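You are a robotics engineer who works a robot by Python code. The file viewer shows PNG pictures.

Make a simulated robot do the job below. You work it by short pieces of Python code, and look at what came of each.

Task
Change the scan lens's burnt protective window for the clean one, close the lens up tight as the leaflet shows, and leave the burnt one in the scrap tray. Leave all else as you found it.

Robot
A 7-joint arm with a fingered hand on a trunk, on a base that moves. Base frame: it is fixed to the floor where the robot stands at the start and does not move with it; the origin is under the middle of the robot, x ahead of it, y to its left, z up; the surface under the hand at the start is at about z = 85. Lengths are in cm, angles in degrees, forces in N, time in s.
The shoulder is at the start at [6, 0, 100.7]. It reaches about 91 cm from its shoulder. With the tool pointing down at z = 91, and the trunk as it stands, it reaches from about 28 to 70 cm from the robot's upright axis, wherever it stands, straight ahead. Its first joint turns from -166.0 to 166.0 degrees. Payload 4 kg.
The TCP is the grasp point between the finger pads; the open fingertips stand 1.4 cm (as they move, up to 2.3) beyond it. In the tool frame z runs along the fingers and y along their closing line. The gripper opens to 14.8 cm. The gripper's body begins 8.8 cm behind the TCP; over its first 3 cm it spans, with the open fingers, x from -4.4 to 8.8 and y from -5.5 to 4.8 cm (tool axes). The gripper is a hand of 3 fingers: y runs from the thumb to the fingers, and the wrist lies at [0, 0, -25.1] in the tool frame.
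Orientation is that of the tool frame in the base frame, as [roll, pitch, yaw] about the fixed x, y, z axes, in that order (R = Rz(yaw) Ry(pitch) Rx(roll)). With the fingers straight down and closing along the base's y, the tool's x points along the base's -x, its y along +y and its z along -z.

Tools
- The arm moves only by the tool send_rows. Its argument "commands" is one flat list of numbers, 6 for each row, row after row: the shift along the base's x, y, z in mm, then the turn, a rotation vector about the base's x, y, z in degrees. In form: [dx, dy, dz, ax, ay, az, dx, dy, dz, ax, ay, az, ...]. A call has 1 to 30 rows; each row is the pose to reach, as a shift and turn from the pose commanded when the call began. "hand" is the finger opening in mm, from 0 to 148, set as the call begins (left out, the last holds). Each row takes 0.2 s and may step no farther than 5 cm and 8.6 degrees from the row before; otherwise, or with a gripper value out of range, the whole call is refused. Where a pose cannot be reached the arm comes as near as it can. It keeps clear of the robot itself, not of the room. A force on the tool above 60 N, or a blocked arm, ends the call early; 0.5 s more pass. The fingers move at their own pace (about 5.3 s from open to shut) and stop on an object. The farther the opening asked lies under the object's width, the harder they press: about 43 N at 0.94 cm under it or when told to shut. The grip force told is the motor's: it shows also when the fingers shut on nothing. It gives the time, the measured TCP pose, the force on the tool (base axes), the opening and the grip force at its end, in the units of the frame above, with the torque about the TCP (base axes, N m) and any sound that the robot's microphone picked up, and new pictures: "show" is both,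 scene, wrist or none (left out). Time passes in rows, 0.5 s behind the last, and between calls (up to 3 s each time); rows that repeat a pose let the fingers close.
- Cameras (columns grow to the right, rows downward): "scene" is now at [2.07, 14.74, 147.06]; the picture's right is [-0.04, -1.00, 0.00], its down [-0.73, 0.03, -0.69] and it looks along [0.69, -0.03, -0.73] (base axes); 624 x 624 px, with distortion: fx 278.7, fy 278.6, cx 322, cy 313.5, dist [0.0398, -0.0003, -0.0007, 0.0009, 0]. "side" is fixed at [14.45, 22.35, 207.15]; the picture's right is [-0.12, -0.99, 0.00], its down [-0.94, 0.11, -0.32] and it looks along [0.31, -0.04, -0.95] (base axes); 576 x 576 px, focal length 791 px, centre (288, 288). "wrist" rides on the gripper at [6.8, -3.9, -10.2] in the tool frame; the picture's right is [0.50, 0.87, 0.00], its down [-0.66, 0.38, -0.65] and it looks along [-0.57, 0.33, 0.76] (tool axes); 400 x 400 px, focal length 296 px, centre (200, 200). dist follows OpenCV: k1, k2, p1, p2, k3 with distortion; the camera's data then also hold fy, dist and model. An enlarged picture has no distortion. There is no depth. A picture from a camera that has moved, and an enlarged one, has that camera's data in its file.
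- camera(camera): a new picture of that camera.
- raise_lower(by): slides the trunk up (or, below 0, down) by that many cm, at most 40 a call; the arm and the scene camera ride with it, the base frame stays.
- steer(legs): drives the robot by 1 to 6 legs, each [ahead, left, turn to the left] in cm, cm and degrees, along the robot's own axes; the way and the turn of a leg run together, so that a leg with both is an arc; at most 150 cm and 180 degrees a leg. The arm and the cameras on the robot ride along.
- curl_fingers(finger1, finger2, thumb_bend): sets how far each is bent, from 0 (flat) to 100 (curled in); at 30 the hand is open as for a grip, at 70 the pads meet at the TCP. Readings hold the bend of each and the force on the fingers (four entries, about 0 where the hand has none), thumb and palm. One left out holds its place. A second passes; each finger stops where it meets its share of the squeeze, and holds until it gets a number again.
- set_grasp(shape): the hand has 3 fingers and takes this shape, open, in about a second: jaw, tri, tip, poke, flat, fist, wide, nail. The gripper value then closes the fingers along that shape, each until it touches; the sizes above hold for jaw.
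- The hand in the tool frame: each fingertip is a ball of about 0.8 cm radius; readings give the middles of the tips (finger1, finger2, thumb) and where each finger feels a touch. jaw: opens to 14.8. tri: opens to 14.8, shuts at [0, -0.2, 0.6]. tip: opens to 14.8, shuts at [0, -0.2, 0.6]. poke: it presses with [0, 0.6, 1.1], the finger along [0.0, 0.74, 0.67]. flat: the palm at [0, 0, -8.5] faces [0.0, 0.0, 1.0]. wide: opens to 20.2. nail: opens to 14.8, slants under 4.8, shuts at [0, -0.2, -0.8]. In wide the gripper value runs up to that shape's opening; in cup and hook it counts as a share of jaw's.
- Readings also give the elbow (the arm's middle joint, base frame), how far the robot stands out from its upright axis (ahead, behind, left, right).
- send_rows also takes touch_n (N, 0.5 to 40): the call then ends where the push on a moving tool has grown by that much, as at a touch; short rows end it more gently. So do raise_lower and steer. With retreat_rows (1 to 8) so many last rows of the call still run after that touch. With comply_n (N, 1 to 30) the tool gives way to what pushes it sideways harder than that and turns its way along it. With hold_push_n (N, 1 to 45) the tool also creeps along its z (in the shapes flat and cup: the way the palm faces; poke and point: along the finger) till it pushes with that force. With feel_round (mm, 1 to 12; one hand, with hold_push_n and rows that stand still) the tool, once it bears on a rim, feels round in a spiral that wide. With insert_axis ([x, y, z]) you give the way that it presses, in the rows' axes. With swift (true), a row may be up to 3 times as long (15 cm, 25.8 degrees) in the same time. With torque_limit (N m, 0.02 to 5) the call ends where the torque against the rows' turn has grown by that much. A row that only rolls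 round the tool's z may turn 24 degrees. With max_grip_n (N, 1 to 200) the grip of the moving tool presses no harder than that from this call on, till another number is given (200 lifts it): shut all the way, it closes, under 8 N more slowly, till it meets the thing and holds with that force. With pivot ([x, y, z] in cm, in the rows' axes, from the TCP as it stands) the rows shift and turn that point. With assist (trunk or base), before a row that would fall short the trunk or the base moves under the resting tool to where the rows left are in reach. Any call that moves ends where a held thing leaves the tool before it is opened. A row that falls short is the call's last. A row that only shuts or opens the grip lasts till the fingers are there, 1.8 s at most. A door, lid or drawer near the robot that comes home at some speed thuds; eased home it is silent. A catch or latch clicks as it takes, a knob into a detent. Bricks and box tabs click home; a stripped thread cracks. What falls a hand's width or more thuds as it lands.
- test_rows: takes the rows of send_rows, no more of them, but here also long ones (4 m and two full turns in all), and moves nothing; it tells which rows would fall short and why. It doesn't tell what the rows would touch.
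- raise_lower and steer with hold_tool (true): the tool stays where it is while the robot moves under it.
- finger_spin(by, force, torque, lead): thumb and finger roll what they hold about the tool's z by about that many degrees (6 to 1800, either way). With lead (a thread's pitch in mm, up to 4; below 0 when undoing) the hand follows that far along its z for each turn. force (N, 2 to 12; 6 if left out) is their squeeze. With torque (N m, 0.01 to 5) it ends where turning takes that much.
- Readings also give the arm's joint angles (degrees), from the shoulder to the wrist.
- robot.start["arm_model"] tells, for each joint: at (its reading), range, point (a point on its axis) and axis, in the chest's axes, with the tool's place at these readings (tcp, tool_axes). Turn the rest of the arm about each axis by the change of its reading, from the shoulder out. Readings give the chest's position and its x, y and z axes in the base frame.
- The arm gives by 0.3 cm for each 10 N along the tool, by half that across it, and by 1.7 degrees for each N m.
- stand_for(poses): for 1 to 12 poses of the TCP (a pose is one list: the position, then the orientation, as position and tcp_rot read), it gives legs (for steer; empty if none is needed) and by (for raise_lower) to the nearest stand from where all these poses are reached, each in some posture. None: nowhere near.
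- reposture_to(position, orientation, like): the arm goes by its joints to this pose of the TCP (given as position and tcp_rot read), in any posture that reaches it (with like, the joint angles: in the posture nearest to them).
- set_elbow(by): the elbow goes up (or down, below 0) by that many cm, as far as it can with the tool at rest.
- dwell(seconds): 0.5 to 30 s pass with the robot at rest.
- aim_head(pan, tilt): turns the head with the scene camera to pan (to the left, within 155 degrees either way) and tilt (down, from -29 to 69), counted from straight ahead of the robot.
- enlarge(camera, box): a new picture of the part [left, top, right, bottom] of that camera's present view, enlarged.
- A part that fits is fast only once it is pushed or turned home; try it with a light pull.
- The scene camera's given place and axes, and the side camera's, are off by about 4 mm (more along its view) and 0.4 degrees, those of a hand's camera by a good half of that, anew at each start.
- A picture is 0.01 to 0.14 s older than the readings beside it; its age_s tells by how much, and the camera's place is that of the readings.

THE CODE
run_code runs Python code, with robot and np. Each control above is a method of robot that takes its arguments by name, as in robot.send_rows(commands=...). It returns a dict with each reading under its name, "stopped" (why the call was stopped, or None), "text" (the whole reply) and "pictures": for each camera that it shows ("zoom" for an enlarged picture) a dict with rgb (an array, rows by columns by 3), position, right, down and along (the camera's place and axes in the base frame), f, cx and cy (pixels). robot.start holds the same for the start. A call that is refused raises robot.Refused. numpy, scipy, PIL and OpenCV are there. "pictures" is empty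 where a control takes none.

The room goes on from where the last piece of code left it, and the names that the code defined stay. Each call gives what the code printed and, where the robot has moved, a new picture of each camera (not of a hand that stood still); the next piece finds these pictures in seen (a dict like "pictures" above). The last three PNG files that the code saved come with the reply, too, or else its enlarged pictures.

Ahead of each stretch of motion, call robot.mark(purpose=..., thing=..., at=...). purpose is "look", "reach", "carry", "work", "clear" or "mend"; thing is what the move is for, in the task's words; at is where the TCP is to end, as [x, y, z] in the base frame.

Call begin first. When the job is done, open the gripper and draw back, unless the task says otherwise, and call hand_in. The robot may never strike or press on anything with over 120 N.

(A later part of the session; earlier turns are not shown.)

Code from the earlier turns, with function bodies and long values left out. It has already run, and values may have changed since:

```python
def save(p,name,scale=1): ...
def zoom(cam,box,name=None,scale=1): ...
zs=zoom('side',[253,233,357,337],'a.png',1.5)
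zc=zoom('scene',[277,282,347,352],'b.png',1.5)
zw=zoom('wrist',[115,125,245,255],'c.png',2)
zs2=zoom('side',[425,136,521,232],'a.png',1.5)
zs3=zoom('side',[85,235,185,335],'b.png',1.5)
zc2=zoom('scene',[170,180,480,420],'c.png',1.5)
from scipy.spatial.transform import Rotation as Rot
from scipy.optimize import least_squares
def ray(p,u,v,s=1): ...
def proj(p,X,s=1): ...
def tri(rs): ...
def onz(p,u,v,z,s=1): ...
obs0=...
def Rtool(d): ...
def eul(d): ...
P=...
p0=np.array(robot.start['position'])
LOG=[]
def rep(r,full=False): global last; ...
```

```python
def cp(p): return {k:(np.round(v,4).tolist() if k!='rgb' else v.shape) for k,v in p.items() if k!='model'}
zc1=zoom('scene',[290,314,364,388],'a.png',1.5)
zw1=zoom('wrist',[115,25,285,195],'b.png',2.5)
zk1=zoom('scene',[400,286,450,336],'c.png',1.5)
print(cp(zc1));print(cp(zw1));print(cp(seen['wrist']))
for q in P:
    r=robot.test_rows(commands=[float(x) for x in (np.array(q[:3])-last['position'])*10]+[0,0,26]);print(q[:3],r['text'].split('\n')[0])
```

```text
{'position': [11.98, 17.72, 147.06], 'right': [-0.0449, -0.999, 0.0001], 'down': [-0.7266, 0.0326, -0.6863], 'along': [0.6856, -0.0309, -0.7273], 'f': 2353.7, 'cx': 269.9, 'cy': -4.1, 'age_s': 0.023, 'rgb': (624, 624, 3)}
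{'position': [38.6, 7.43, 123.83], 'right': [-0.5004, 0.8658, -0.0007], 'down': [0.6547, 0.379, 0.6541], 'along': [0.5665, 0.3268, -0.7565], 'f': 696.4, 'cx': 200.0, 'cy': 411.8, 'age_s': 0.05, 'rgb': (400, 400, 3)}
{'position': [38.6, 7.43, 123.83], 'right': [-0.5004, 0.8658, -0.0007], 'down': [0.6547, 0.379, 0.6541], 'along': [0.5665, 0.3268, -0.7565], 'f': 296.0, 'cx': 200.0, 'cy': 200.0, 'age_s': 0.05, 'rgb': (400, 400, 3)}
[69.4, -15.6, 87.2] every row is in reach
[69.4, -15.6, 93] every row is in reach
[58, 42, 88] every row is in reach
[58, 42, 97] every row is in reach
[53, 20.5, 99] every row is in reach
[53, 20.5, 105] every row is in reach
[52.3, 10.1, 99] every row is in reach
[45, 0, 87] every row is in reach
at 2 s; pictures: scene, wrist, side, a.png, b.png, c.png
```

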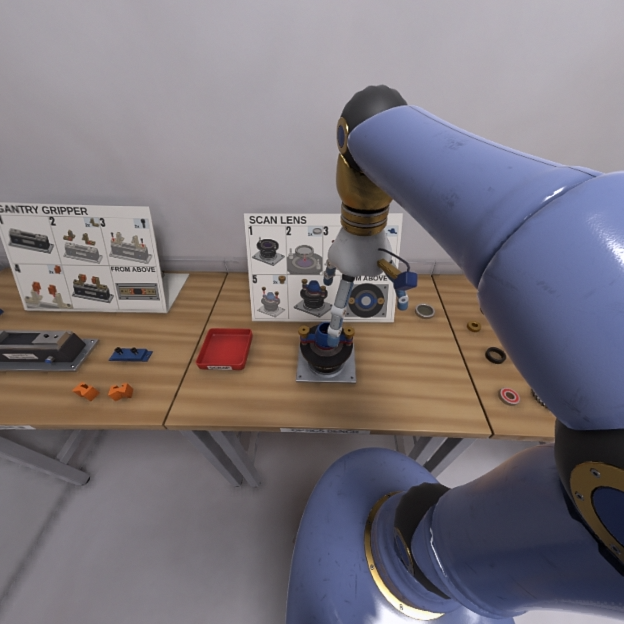

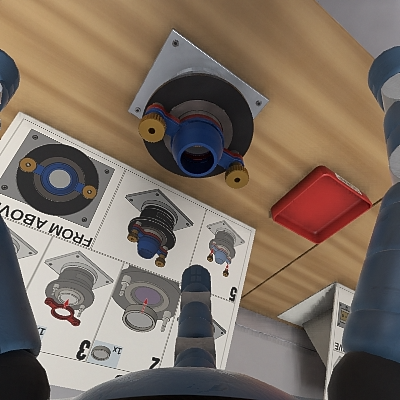

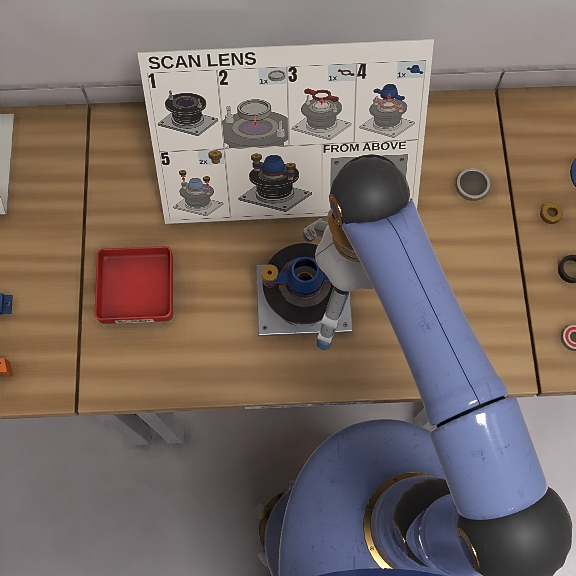

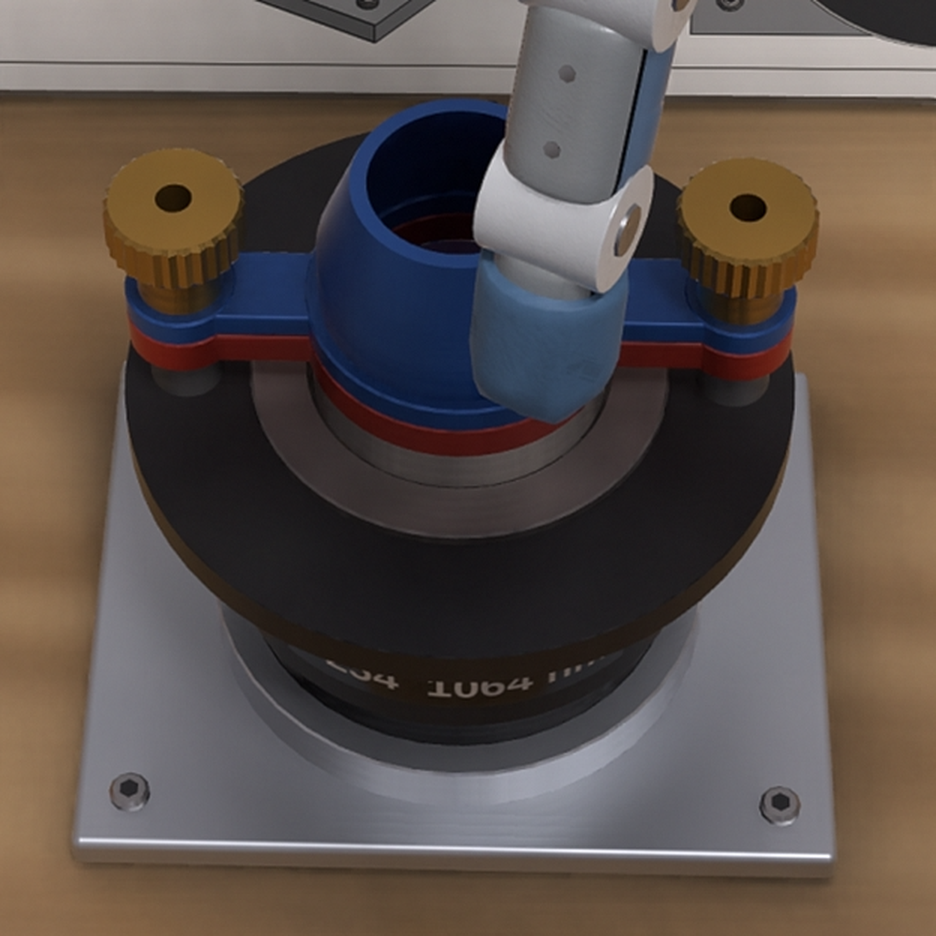

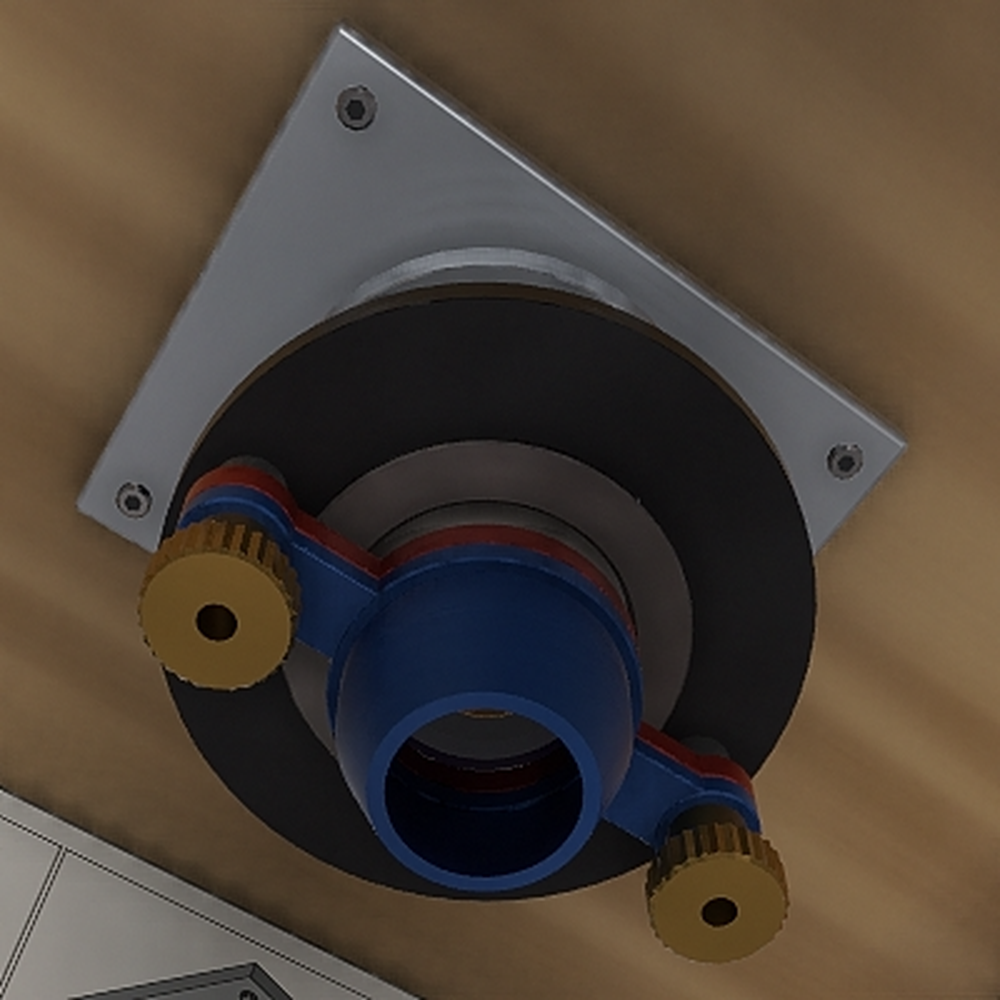

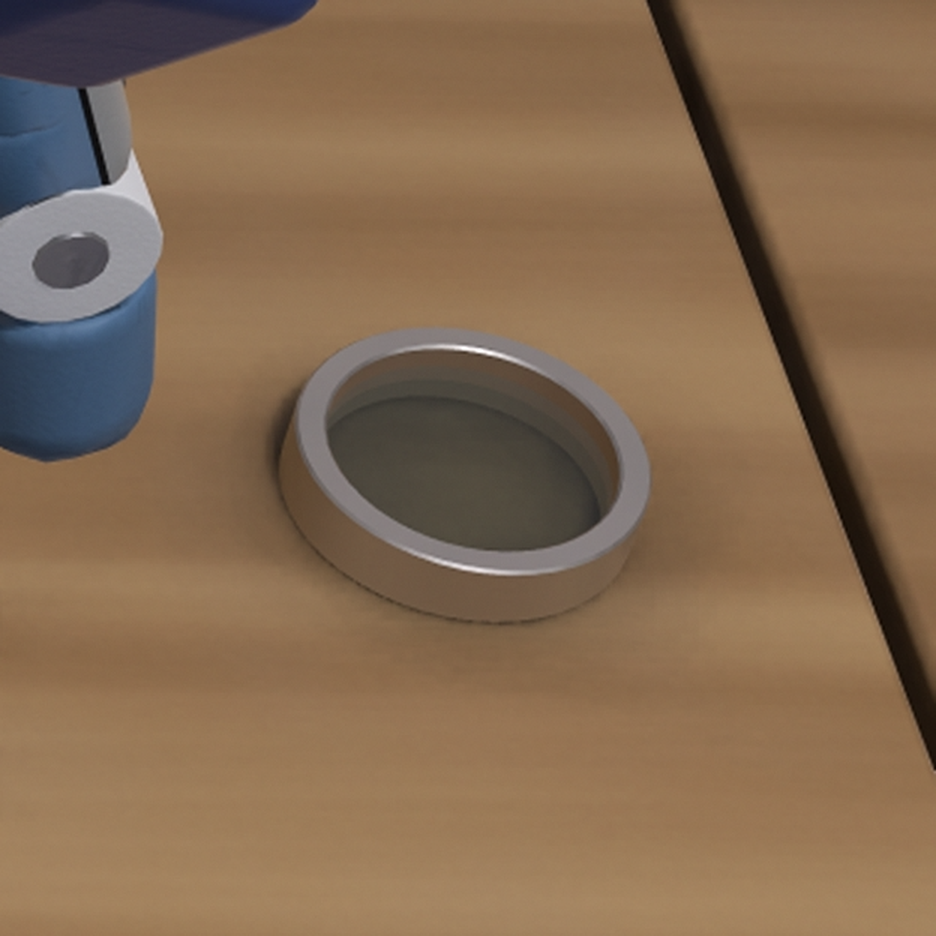

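```python
obs1={'nutL':[(173,198),(719.5,912)],'nutR':[(748.5,208),(217,622)],'sFL':[(129,789),(846,462)],'sFR':[(780,803),(356,110)]}
for k,(a,b) in obs1.items():
    o=obs0[k]
    rs=[ray(zs,*o[0],1.5),ray(zc,*o[1],1.5),ray(zc1,*a,1.5),ray(zw1,*b,2.5)]+([ray(zw,*o[2],2)] if k!='sFR' else [])
    print(k,*tri(rs)); 
    if k!='sFR': print('  wrist only',*tri(rs[3:]))
cmd=np.array([45.38,11.27,113.68]);cyaw=0.0
def path(pts,yaw,speed=18.,n=None,ease=True,rnd=2.0):
    # smooth path from cmd through pts (corners rounded); returns positions and yaws
    Q=[cmd.copy()]+[np.array(p,float) for p in pts]
    D=[Q[0]]
    for i in range(1,len(Q)-1):
        a,b,c=Q[i-1],Q[i],Q[i+1]
        ra=min(rnd,np.linalg.norm(b-a)*0.5);rc=min(rnd*2,np.linalg.norm(c-b)*0.5) if abs((c-b)[2])<0.8*np.linalg.norm(c-b) else min(rnd,np.linalg.norm(c-b)*0.5)
        if abs((b-a)[2])<0.8*np.linalg.norm(b-a): ra=min(2*rnd,np.linalg.norm(b-a)*0.5)
        s=b+(a-b)/np.linalg.norm(a-b)*ra;e=b+(c-b)/np.linalg.norm(c-b)*rc
        for t in np.linspace(0,1,12): D.append((1-t)**2*s+2*t*(1-t)*b+t*t*e)
    D.append(Q[-1]);D=np.array(D)
    S=np.r_[0,np.cumsum(np.linalg.norm(np.diff(D,axis=0),axis=1))];L=S[-1]
    if n is None: n=int(min(30,max(2,np.ceil(1.5*L/(speed*0.2)),np.ceil(1.6*abs(yaw-cyaw)/8))))
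    t=np.arange(1,n+1)/n;u=t*t*(3-2*t) if ease else t
    X=np.stack([np.interp(u*L,S,D[:,k]) for k in range(3)],1) if L>1e-9 else np.tile(cmd,(n,1))
    return X,cyaw+(yaw-cyaw)*u
def go(pts,yaw=None,speed=18.,n=None,ease=True,hold=0,rnd=2.0,full=False,yaws=None,**kw):
    global cmd,cyaw
    if yaw is None: yaw=cyaw
    if np.ndim(pts)==1: pts=[pts]
    X,Y=path(pts,yaw,speed,n,ease,rnd)
    if yaws is not None: Y=yaws(X)
    rows=[list((x-cmd)*10)+[0,0,y-cyaw] for x,y in zip(X,Y)]
    rows+= [rows[-1]]*hold
    r=robot.send_rows(commands=[round(float(v),3) for q in rows for v in q],**kw)
    cmd=X[-1].copy();cyaw=float(Y[-1])
    rep(r,full);print('   cmd',cmd,cyaw)
    if r['stopped']: print('!!! STOPPED: cmd must be resynced:',r['stopped'])
    return r
def still(n=1,full=False,**kw):
    r=robot.send_rows(commands=[0.0]*(6*n),**kw);return rep(r,full)
r=go([[52.3,10.1,107],[52.3,10.1,102.0]],yaw=-4,n=16,hand=42)
```

```text
nutL [52.97 20.26 98.52] [array([0.12, 0.25, 0.04]), array([-0.09, -0.29, -0.13]), array([-0.04, -0.22, -0.04]), array([0.09, 0.09, 0.1 ]), array([-0.07,  0.17,  0.04])]
  wrist only [53.35 20.67 98.09] [array([ 0.01, -0.04, -0.01]), array([-0.01,  0.04,  0.01])]
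nutR [52.23  9.97 98.53] [array([0.09, 0.18, 0.01]), array([-0.1 , -0.28, -0.07]), array([-0.04, -0.22,  0.  ]), array([0.09, 0.16, 0.07]), array([-0.05,  0.16, -0.01])]
  wrist only [52.61 10.21 98.06] [array([ 0.01, -0.02,  0.  ]), array([-0.01,  0.02, -0.  ])]
sFL [48.2  21.76 86.37] [array([0.04, 0.31, 0.01]), array([-0.12, -0.35, -0.13]), array([-0.04, -0.28, -0.04]), array([0.17, 0.13, 0.1 ]), array([-0.06,  0.19,  0.06])]
  wrist only [48.59 22.29 85.58] [array([ 0.02, -0.05, -0.02]), array([-0.02,  0.05,  0.02])]
sFR [47.42  9.03 86.11] [array([-0.04,  0.26, -0.04]), array([-0.08, -0.3 , -0.03]), array([-0.02, -0.23,  0.02]), array([0.14, 0.28, 0.05])]
t 6.1 stop None pos [52.16, 10.04, 102.02] rot [-180.0, 0.0, 176.0] F [0.4, 0.1, -0.1] M [0.01, 0.02, 0.0] open 4.34 gf 0.1 
   ff [0.0, 0.1, 0.1, 0.1, 0.1, 0.0] tips [[2.48, 1.36, 0.57], [-2.47, 1.41, 0.52], [0.02, -2.95, 0.65]]
    {"joints allow a turn about the tool's z of": [240.0, -90.0]}
   cmd [ 52.3  10.1 102. ] -4.0
at 6 s; pictures: scene, wrist, side
```

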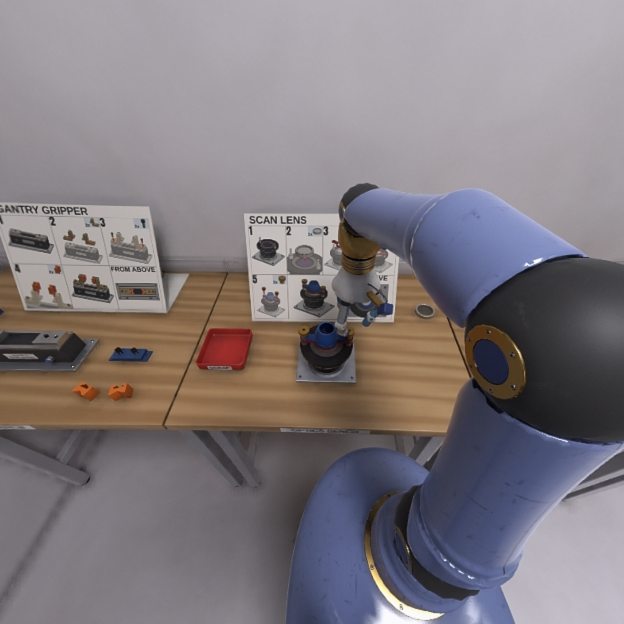

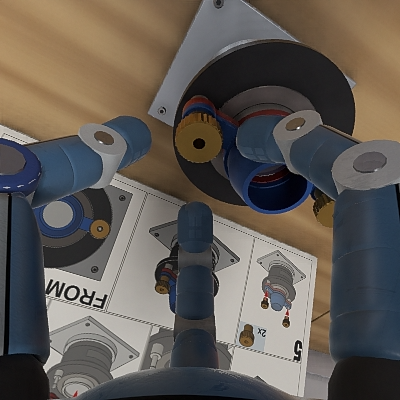

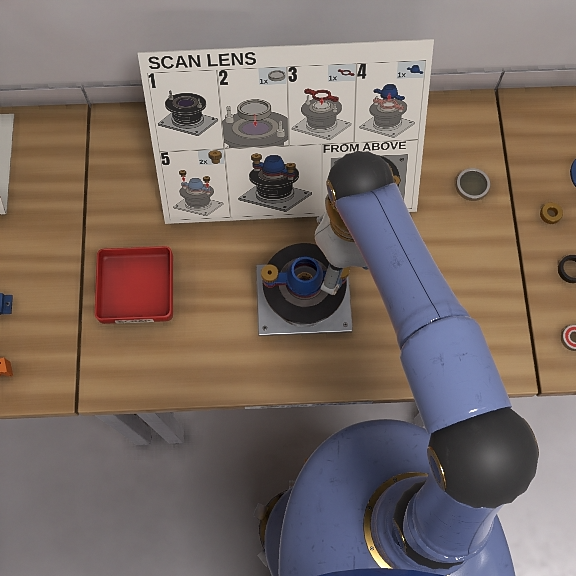

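```python
zw2=zoom('wrist',[70,0,340,270],'a.png',2.5)
zc2_=zoom('scene',[296,290,392,386],'b.png',1.5)
zs2_=zoom('side',[253,233,357,337],'c.png',1.5)
print(cp(zw2));print(cp(zc2_));print(last['text'])
```

```text
{'position': [45.14, 6.66, 112.14], 'right': [-0.4382, 0.8988, -0.0007], 'down': [0.6809, 0.3325, 0.6526], 'along': [0.5868, 0.2855, -0.7577], 'f': 438.5, 'cx': 192.6, 'cy': 296.3, 'age_s': 0.03, 'rgb': (400, 400, 3)}
{'position': [11.99, 17.72, 147.06], 'right': [-0.0449, -0.999, 0.0001], 'down': [-0.7266, 0.0326, -0.6863], 'along': [0.6856, -0.0309, -0.7273], 'f': 1813.3, 'cx': 169.3, 'cy': 153.0, 'age_s': 0.036, 'rgb': (624, 624, 3)}
time_s: 6.1
position: [52.16, 10.04, 102.02]
tcp_rot: [-180.0, 0.0, 176.0]
contact_force: [0.4, 0.1, -0.1]
moment: [0.01, 0.02, 0.0]
opening: 4.34
grasp_force: 0.1
shape: tip
bend: [59.0, 59.0, 58.0]
finger forces: [0.0, 0.1, 0.1, 0.1, 0.1, 0.0]
fingertips: [[2.48, 1.36, 0.57], [-2.47, 1.41, 0.52], [0.02, -2.95, 0.65]]
joint angles: [-12.3, 2.6, -1.3, 106.4, 0.0, 71.0, -75.0]
elbow: [21.16, 3.85, 134.11]
joints allow a turn about the tool's z of: [240.0, -90.0]
trunk travel left (down, up): [-44.2, 14.8]
robot x, y, heading: [10.11, 2.87, 0.2]
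stands out: [48.8, 33.2, 32.9, 29.3]
chest position: [9.97, 3.01, 100.63]
chest axes: [[1.0, 0.0, 0.0], [0.0, 1.0, -0.0001], [0.0, 0.0001, 1.0]]
head pan, tilt: [-2.6, 46.7]
at 6 s; pictures: a.png, b.png, c.png
```

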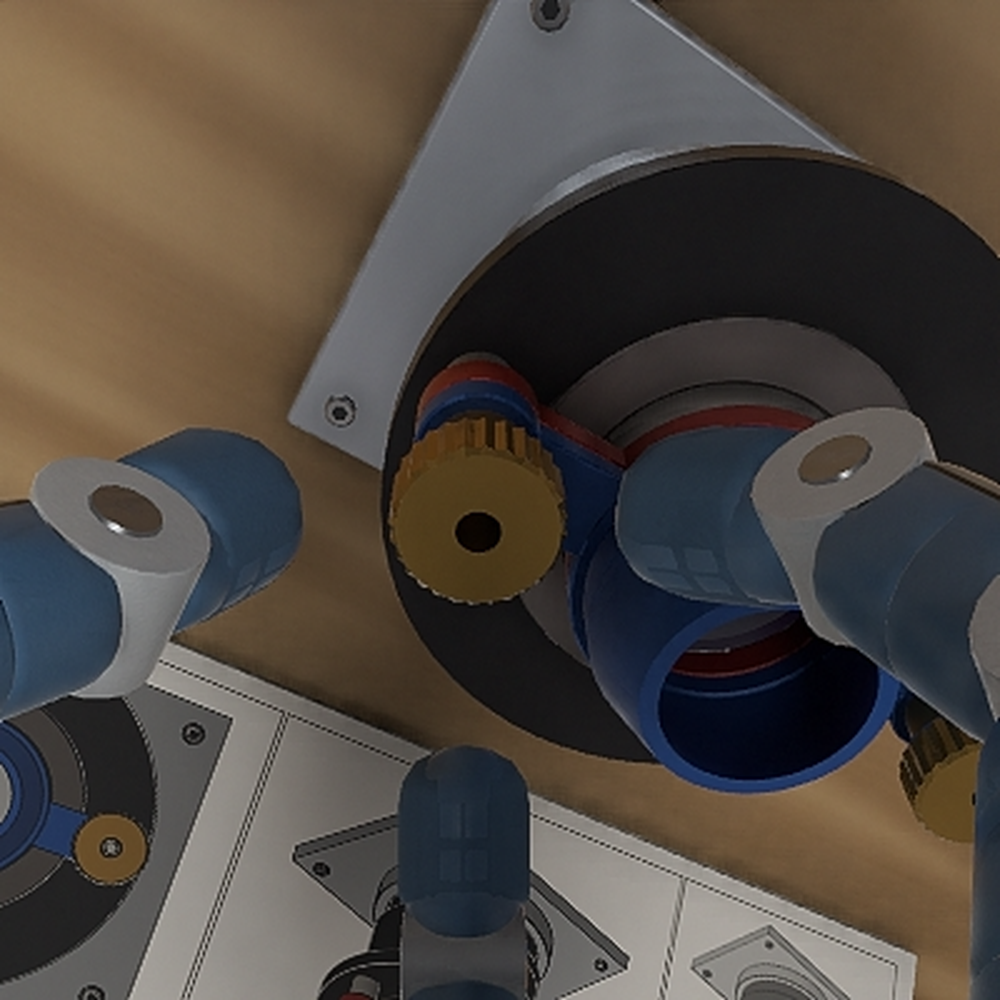

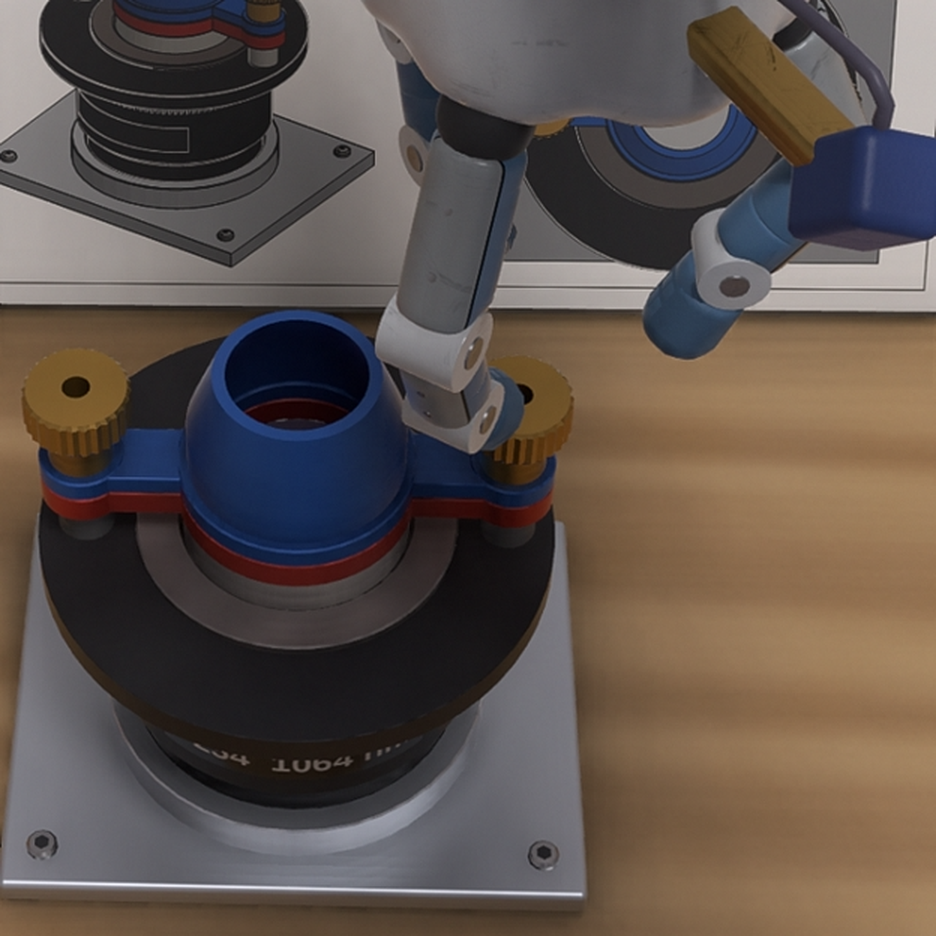

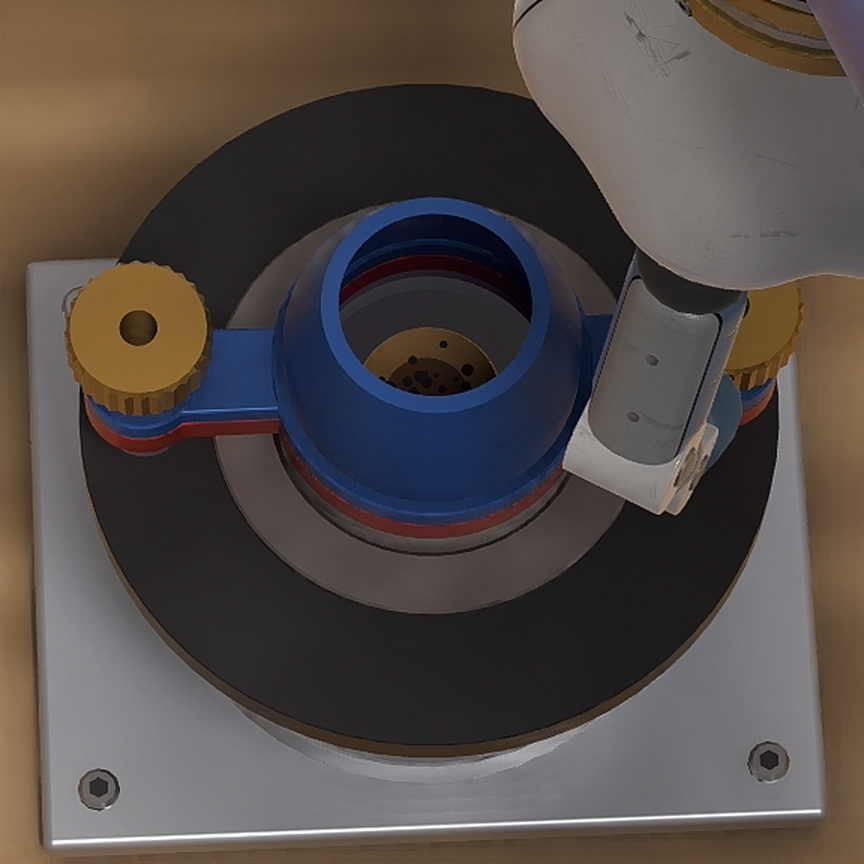

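```python
def toolpose(r): return np.array(r['position']),Rot.from_euler('xyz',r['tcp_rot'],degrees=True).as_matrix()
# nominal wrist camera in tool frame
Rw_t=np.array([[0.5,0.866,0],[-0.655,0.378,-0.654],[-0.567,0.327,0.756]]).T
u_,_,vt=np.linalg.svd(Rw_t);Rw_t=u_@vt;pw_t=np.array([6.78,-3.915,-10.2])
def camR(p): return np.stack([p['right'],p['down'],p['along']],1)
def tool_from_cam(p):
    R=camR(p)@Rw_t.T;return np.array(p['position'])-R@pw_t,R
for z in (zw,zw1,zw2): 
    t,R=tool_from_cam(z);print(t,Rot.from_matrix(R).as_euler('xyz',degrees=True))
t2,R2=tool_from_cam(zw2)
print(proj(zw2,t2+np.array(last['fingertips'])@R2.T,2.5))
print(proj(zc2_,t2+np.array(last['fingertips'])@R2.T,1.5))
def corr(p,e,j=None):
    R=camR(p);q=dict(p);q['position']=np.array(p['position'])+R@e[:3]+(0 if j is None else j[:3])
    R=R@Rot.from_rotvec(e[3:],degrees=True).as_matrix()
    if j is not None: R=Rot.from_rotvec(j[3:],degrees=True).as_matrix()@R
    q['right'],q['down'],q['along']=R.T;return q
# observations: (point, cam type, stance id, picture, u, v, scale)
OB=[]
def add(ct,sid,p,s,**pts):
    for k,(u,v) in pts.items(): OB.append((k,ct,sid,p,u,v,s))
add('side',0,zs,1.5,nutL=(138.5,327.5),nutR=(729.5,304),noz=(436,304),sFL=(99,789),sFR=(769,761))
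add('scene',0,zc,1.5,nutL=(202,243),nutR=(750,251),noz=(475,226),sFL=(171,841))
add('wrist',0,zw,2,nutL=(600,720),nutR=(156,516),noz=(388,644),sFL=(737,257),sBR=(99,288))
add('scene',1,zc1,1.5,nutL=(173,198),nutR=(748.5,208),sFL=(129,789),sFR=(780,803))
add('wrist',1,zw1,2.5,nutL=(719.5,912),nutR=(217,622),noz=(484,793),sFL=(846,462),sFR=(356,110),sBR=(133,502))
add('wrist',2,zw2,2.5,nutR=(478,532),sBR=(340,412),sFR=(550,8))
add('scene',1,zc2_,1.5,nutL=(76,386),noz=(296.5,375),sFL=(42,843),sFR=(543.5,854))
add('side',0,zs2,1.5,win=(438,425));add('scene',1,zk1,1.5,win=(473.5,448))
TIP=[('wrist',2,zw2,2.5,zw2,last['fingertips'][0],(693,508)),('wrist',2,zw2,2.5,zw2,last['fingertips'][1],(464,811)),('wrist',2,zw2,2.5,zw2,last['fingertips'][2],(224,508)),('scene',1,zc2_,1.5,zw2,last['fingertips'][2],(682,320))]
def bundle(verbose=True):
    global E,PT
    names=sorted({o[0] for o in OB});sids=sorted({(o[1],o[2]) for o in OB if o[1]!='side'})
    X0=np.array([tri([ray(o[3],*o[4:]) for o in OB if o[0]==n])[0] for n in names])
    cts=['side','scene','wrist']
    def un(x): return dict(zip(cts,x[:18].reshape(3,6))),dict(zip(sids,x[18:18+6*len(sids)].reshape(-1,6))),dict(zip(names,x[18+6*len(sids):].reshape(-1,3)))
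    def res(x):
        E,J,Pp=un(x);r=[]
        for n,ct,sid,p,u,v,s in OB: r+=list((proj(corr(p,E[ct],J.get((ct,sid))),Pp[n],s)-[u,v])/1.2)
        for ct,sid,p,s,pw,tp,uv in TIP:
            t,R=tool_from_cam(pw)
            r+=list((proj(corr(p,E[ct]),t+R@np.array(tp),s)-uv)/5)
        for ct in cts:
            k=0.55 if ct=='wrist' else 1
            r+=list(E[ct]/(k*np.array([.3,.3,.5,.3,.3,.3])))
        for s_ in sids: r+=list(J[s_]/np.array([.07,.07,.04,.06,.06,.06]))
        r+=[(Pp['nutL'][2]-Pp['nutR'][2])/0.02,(Pp['sFL'][2]-Pp['sFR'][2])/0.01,(Pp['sBR'][2]-Pp['sFR'][2])/0.01]
        r+=list(((Pp['nutL']+Pp['nutR'])/2-(Pp['sFL']+Pp['sBR'])/2)[:2]/0.03)
        return np.array(r)
    s=least_squares(res,np.r_[np.zeros(18+6*len(sids)),X0.ravel()])
    E,J,PT=un(s.x);sd=un(np.sqrt(np.diag(np.linalg.inv(s.jac.T@s.jac))))
    if verbose:
        print('cost',s.cost,len(s.fun))
        for k in E: print(k,E[k],sd[0][k])
        for k in J: print(k,J[k])
        for k in PT: print(k,PT[k],sd[2][k])
bundle()
```

```text
[ 35.28   8.4  113.69] [179.94   0.02 179.96]
[ 45.38  11.34 113.63] [-179.96   -0.   -179.96]
[ 52.16  10.08 101.92] [-179.9   -0.1  176. ]
[[697.05 541.48]
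 [480.7  817.53]
 [255.85 535.93]]
[[456.   399.65]
 [448.31 233.12]
 [645.28 321.1 ]]
cost 13.409273293551035 127
side [-0.17  0.1   0.27  0.12 -0.16 -0.12] [0.21 0.22 0.36 0.11 0.1  0.14]
scene [-0.29  0.04 -0.01  0.05 -0.5   0.25] [0.14 0.18 0.2  0.16 0.13 0.12]
wrist [ 0.18  0.23  0.57  0.16 -0.    0.07] [0.04 0.04 0.12 0.1  0.11 0.12]
('scene', 0) [-0.    0.01  0.    0.01  0.    0.01]
('scene', 1) [ 0.01  0.01 -0.    0.01 -0.01  0.  ]
('wrist', 0) [ 0.03 -0.03 -0.01 -0.03 -0.   -0.  ]
('wrist', 1) [-0.05 -0.02  0.02  0.01  0.05 -0.01]
('wrist', 2) [ 0.02  0.02 -0.01 -0.   -0.02 -0.  ]
noz [53.17 15.74 98.43] [0.11 0.07 0.15]
nutL [53.56 20.96 97.86] [0.11 0.08 0.15]
nutR [52.8  10.55 97.86] [0.11 0.06 0.15]
sBR [57.62  8.97 85.53] [0.13 0.07 0.19]
sFL [48.74 22.52 85.53] [0.1  0.09 0.19]
sFR [47.82  9.7  85.53] [0.1  0.07 0.19]
win [ 69.94 -15.2   85.58] [0.23 0.15 0.31]
at 6 s; pictures: none, as the robot has not moved
```

```python
def look(sbox=[296,290,392,386],wbox=[70,50,340,320],side=None):
    global W,S,D
    W=zoom('wrist',wbox,'a.png',2.5);S=zoom('scene',sbox,'b.png',1.5)
    if side: D=zoom('side',side,'c.png',1.5)
    t,R=tool_from_cam(W);print('tool from cam',t,Rot.from_matrix(R).as_euler('xyz',degrees=True))
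    return W,S
r=go([52.8,10.5,98.3],n=5)
W3,S3=look();T3=last['fingertips']
```

```text
t 7.5 stop None pos [52.83, 10.41, 98.19] rot [-180.0, 0.0, 176.0] F [-0.7, -0.2, 0.4] M [0.04, 0.01, 0.01] open 4.34 gf 0.1 
   ff [0.0, 0.0, 0.1, 0.0, 0.0, 0.0] tips [[2.48, 1.36, 0.57], [-2.47, 1.41, 0.52], [0.02, -2.95, 0.65]]
    {"joints allow a turn about the tool's z of": [250.0, -100.0]}
   cmd [52.8 10.5 98.3] -4.0
tool from cam [52.75 10.47 98.24] [-179.87   -0.03  175.94]
at 8 s; pictures: scene, wrist, side, a.png, b.png
```

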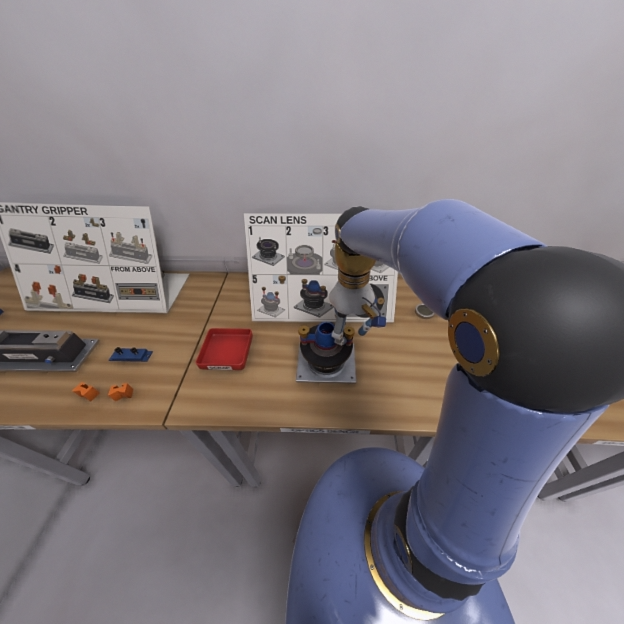

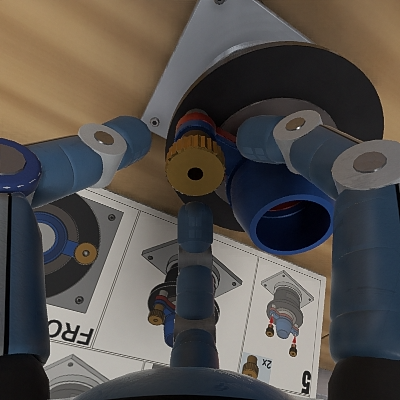

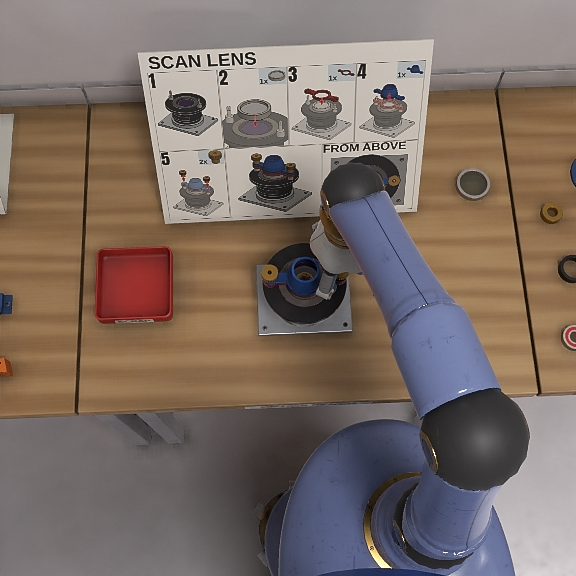

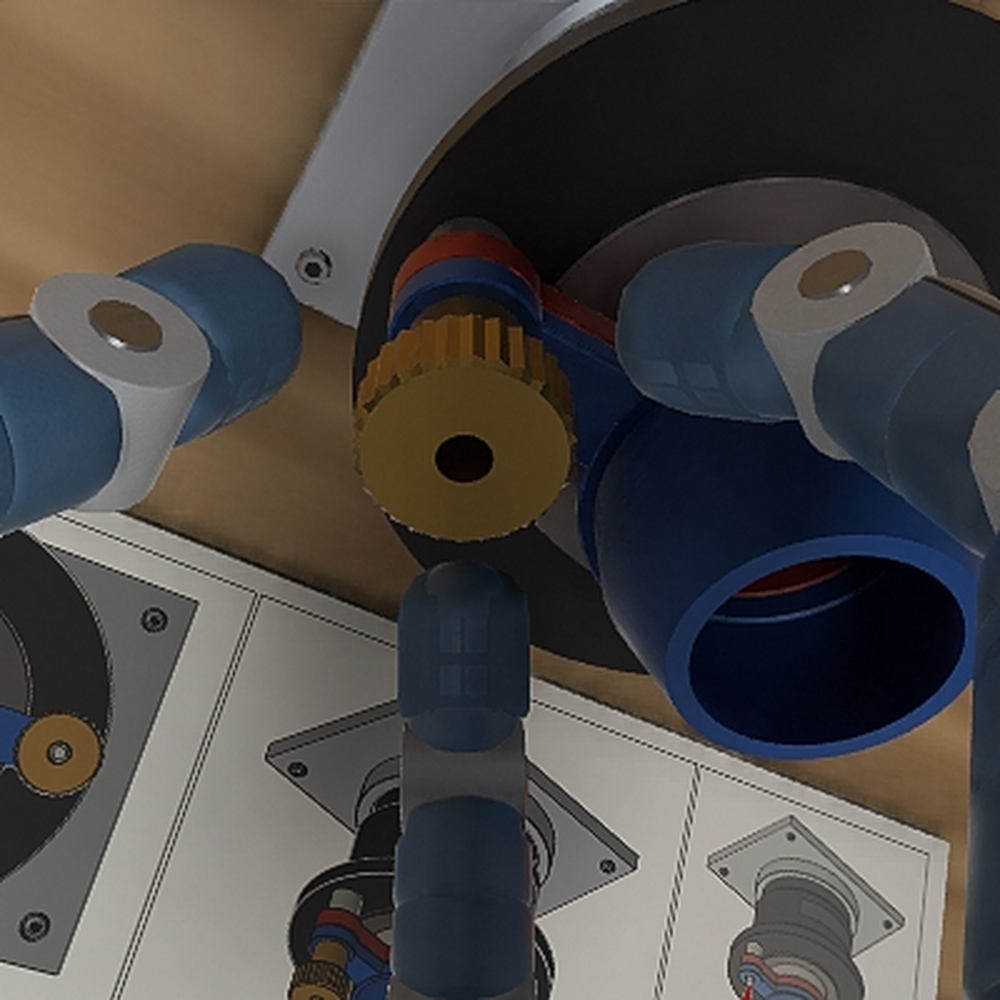

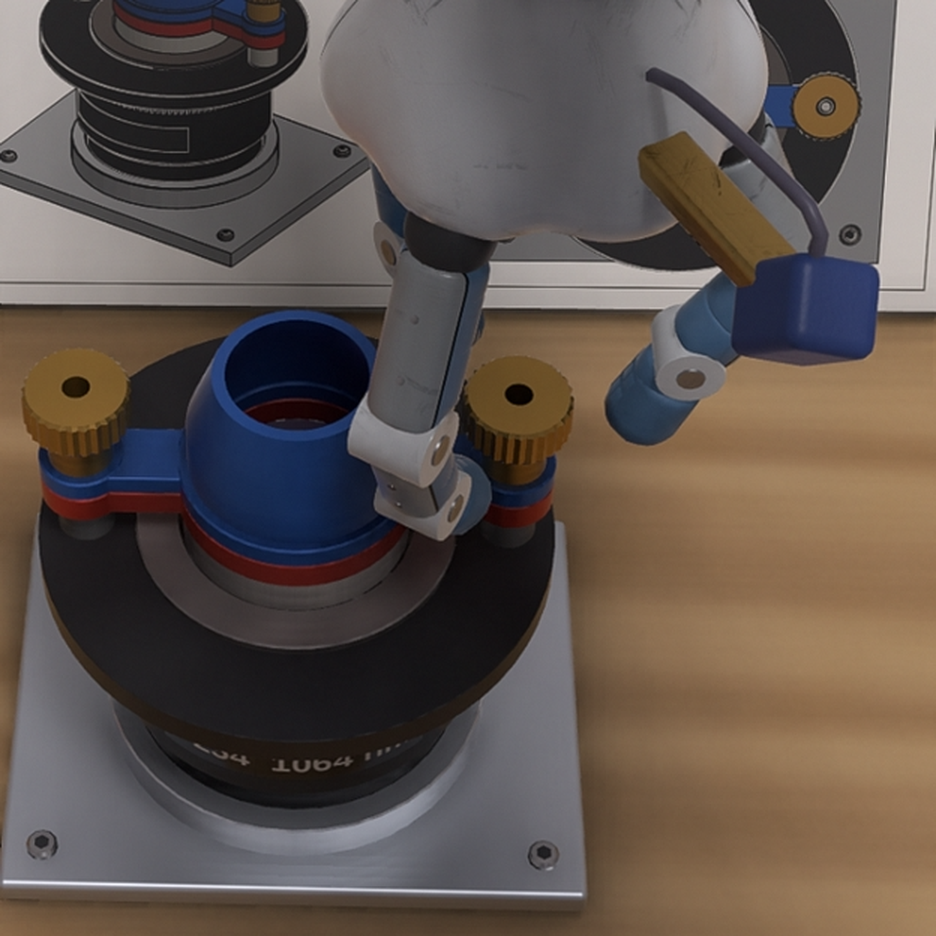

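```python
add('wrist',3,W3,2.5,nutR=(464.5,459),sBR=(313,268))
add('scene',1,S3,1.5,nutR=(519,394))
TIP.append(('scene',1,S3,1.5,W3,T3[2],(643,407)))
bundle()
r=go([52.82,10.53,98.1],n=3,hand=30)
r=still(4,hand=0,max_grip_n=6,full=True)
W4,S4=look();T4=last['fingertips']
```

```text
cost 14.591264167083827 141
side [-0.15  0.11  0.34  0.14 -0.15 -0.1 ] [0.21 0.22 0.35 0.11 0.1  0.14]
scene [-0.29  0.03  0.03  0.06 -0.47  0.25] [0.14 0.18 0.19 0.16 0.12 0.12]
wrist [ 0.19  0.22  0.56  0.15 -0.02  0.08] [0.04 0.04 0.11 0.09 0.11 0.11]
('scene', 0) [-0.    0.01  0.    0.02 -0.    0.01]
('scene', 1) [ 0.01  0.01 -0.    0.01 -0.    0.  ]
('wrist', 0) [ 0.04 -0.04 -0.01 -0.03 -0.01 -0.01]
('wrist', 1) [-0.05 -0.04  0.02  0.    0.04 -0.01]
('wrist', 2) [ 0.03  0.01 -0.   -0.01 -0.02 -0.01]
('wrist', 3) [-0.03  0.03 -0.01  0.02  0.    0.01]
noz [53.16 15.71 98.47] [0.1  0.06 0.14]
nutL [53.55 20.92 97.9 ] [0.1  0.08 0.14]
nutR [52.79 10.52 97.9 ] [0.1  0.05 0.14]
sBR [57.61  8.94 85.58] [0.12 0.06 0.17]
sFL [48.74 22.48 85.58] [0.1  0.08 0.17]
sFR [47.82  9.68 85.58] [0.09 0.06 0.17]
win [ 69.91 -15.21  85.63] [0.22 0.14 0.3 ]
t 9.2 stop None pos [52.76, 10.52, 98.15] rot [-180.0, 0.0, 176.0] F [-0.9, 1.9, 0.2] M [-0.01, -0.01, -0.02] open 3.25 gf 8.9 
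   ff [4.8, 2.8, 0.0, 0.0, 2.8, 0.0] tips [[1.52, 0.93, 0.42], [-1.44, 0.82, 0.29], [0.03, -2.04, 0.39]]
    {'touch': [[1.18, 0.69, 0.46], [-0.94, 0.46, 0.29], [0.19, -1.54, 0.39]], "joints allow a turn about the tool's z of": [250.0, -100.0]}
   cmd [52.82 10.53 98.1 ] -4.0
time_s: 10.5
position: [52.75, 10.51, 98.14]
tcp_rot: [-180.0, 0.0, 176.0]
contact_force: [-0.5, 1.6, 1.6]
mean force: [-0.47, 1.96, 1.62]
moment: [0.04, 0.01, -0.01]
opening: 3.36
grasp_force: 6.5
shape: tip
bend: [65.0, 66.0, 61.0]
finger forces: [3.2, 1.4, 0.0, 0.0, 1.1, 0.0]
fingertips: [[1.8, 0.92, 0.34], [-1.46, 0.94, 0.26], [0.03, -2.04, 0.39]]
touch: [[1.22, 0.59, 0.45], [-0.96, 0.45, 0.31], [0.17, -1.49, 0.44]]
joint angles: [-12.4, 5.4, -0.9, 110.0, 0.0, 64.5, -74.5]
elbow: [22.54, 4.46, 133.66]
joints allow a turn about the tool's z of: [250.0, -100.0]
trunk travel left (down, up): [-44.2, 14.8]
robot x, y, heading: [10.11, 2.87, 0.2]
stands out: [48.8, 33.2, 32.9, 29.3]
chest position: [9.97, 3.02, 100.63]
chest axes: [[1.0, 0.0001, 0.0001], [-0.0001, 1.0, -0.0003], [-0.0001, 0.0003, 1.0]]
head pan, tilt: [-2.6, 46.7]
tool from cam [52.71 10.69 98.12] [-179.88   -0.05  175.97]
at 11 s; pictures: scene, wrist, side, a.png, b.png
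```

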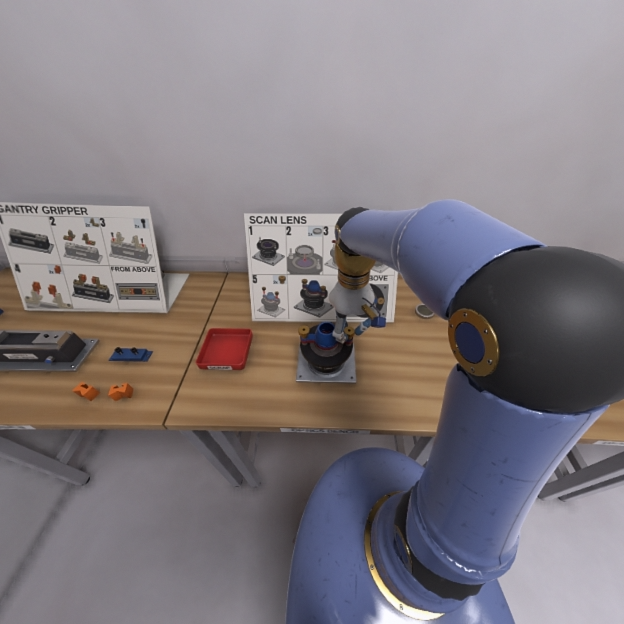

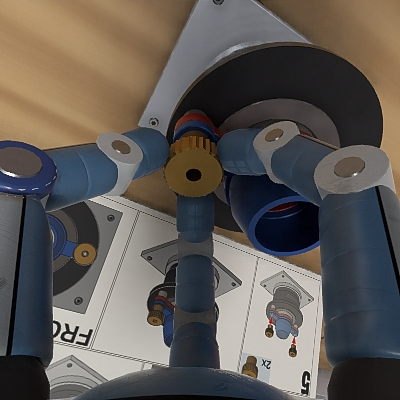

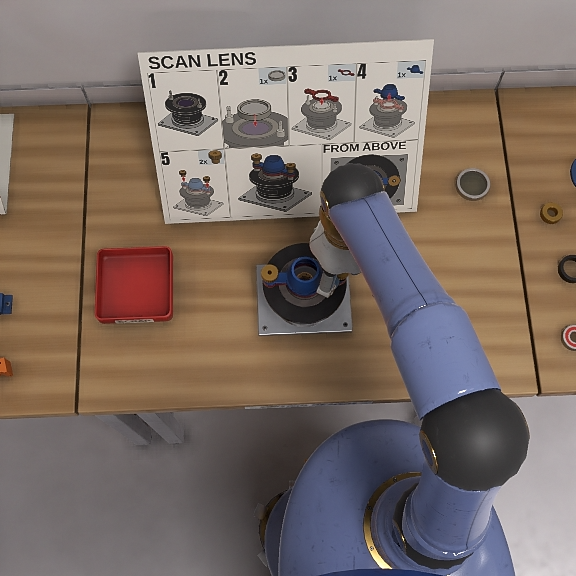

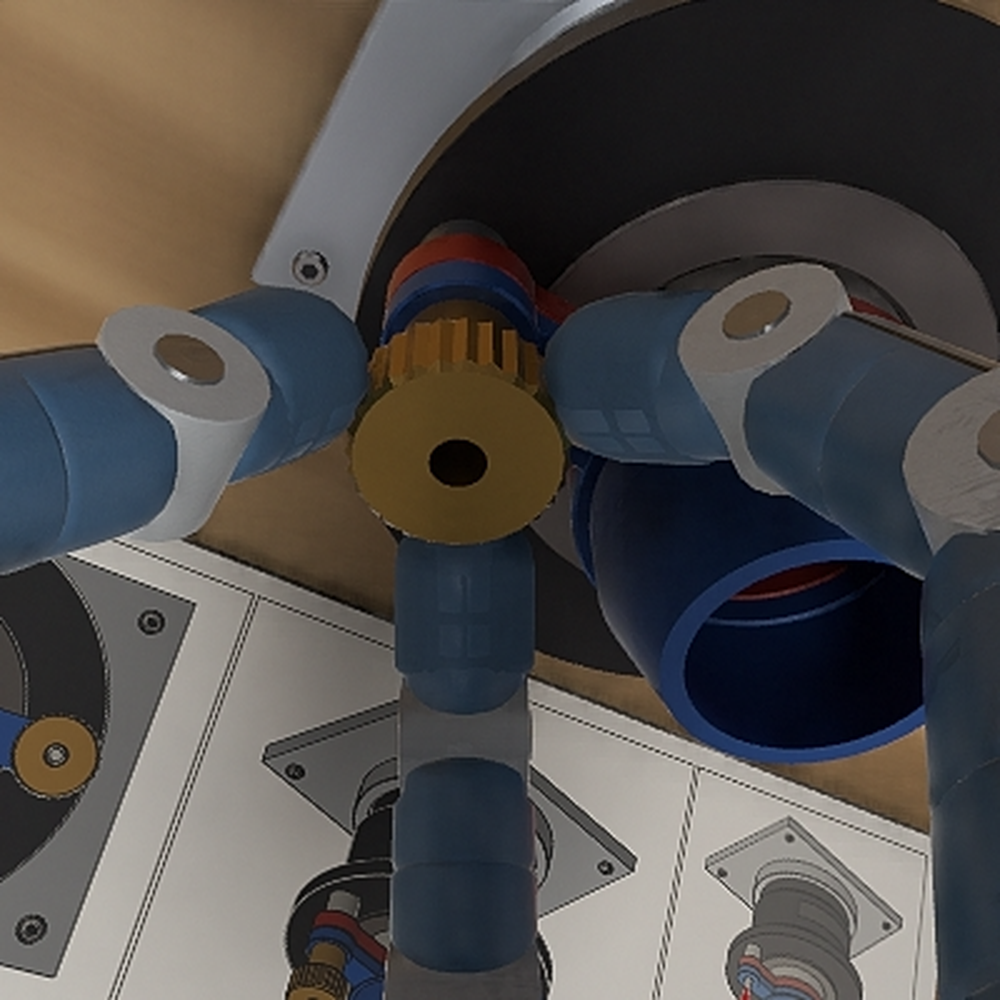

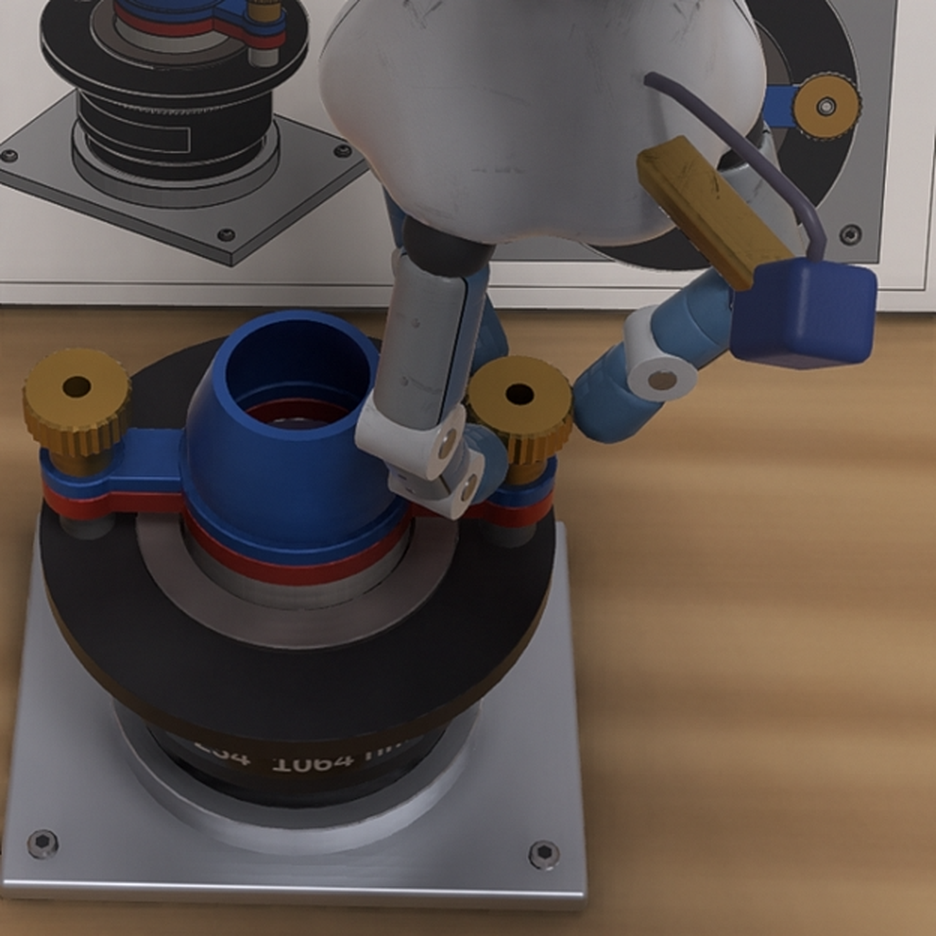

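```python
robot.mark(purpose='work',thing='right thumb nut (unscrew)',at=[52.7,10.45,98.8])
r=go([52.73,10.44,98.1],n=1,max_grip_n=12)
r=rep(robot.finger_spin(by=-30,force=10,lead=-1.0),True)
W5,S5=look()
```

```text
t 11.1 stop None pos [52.8, 10.48, 98.14] rot [-180.0, 0.0, 176.0] F [0.3, 2.3, 1.9] M [-0.01, 0.04, -0.02] open 3.22 gf 12.8 
   ff [8.7, 6.6, 0.0, 0.1, 6.4, 0.0] tips [[1.63, 1.03, 0.42], [-1.41, 0.82, 0.3], [0.04, -1.97, 0.44]]
    {'touch': [[1.26, 0.52, 0.45], [-0.96, 0.55, 0.31], [0.18, -1.45, 0.3]], "joints allow a turn about the tool's z of": [250.0, -100.0]}
   cmd [52.73 10.44 98.1 ] -4.0
time_s: 15.0
position: [52.6, 10.53, 98.21]
tcp_rot: [-179.9, 0.0, -154.3]
contact_force: [0.1, 0.1, 0.3]
mean force: [-0.21, 0.71, 0.76]
moment: [0.03, -0.02, -0.01]
opening: 3.87
grasp_force: 0.0
shape: tip
bend: [62.0, 63.0, 60.0]
finger forces: [0.0, 0.8, 0.1, 0.1, 0.0, 0.1]
fingertips: [[1.99, 1.25, 0.45], [-2.02, 1.01, 0.41], [-0.08, -2.32, 0.41]]
touch: [-, [-3.3, 2.72, -0.72], -]
joint angles: [-10.7, 5.3, 0.9, 110.1, -0.2, 64.6, -103.9]
elbow: [22.31, 4.13, 134.08]
trunk travel left (down, up): [-44.2, 14.8]
robot x, y, heading: [10.11, 2.86, 0.2]
stands out: [47.7, 33.2, 32.8, 29.3]
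chest position: [9.98, 2.99, 100.63]
chest axes: [[1.0, -0.0001, -0.0001], [0.0001, 1.0, 0.0], [0.0001, 0.0, 1.0]]
head pan, tilt: [-2.6, 46.7]
fingers rolled: -30.0
strokes: 1
tool from cam [52.55 10.6  98.18] [-179.89   -0.11 -154.28]
at 15 s; pictures: scene, wrist, side, a.png, b.png
```

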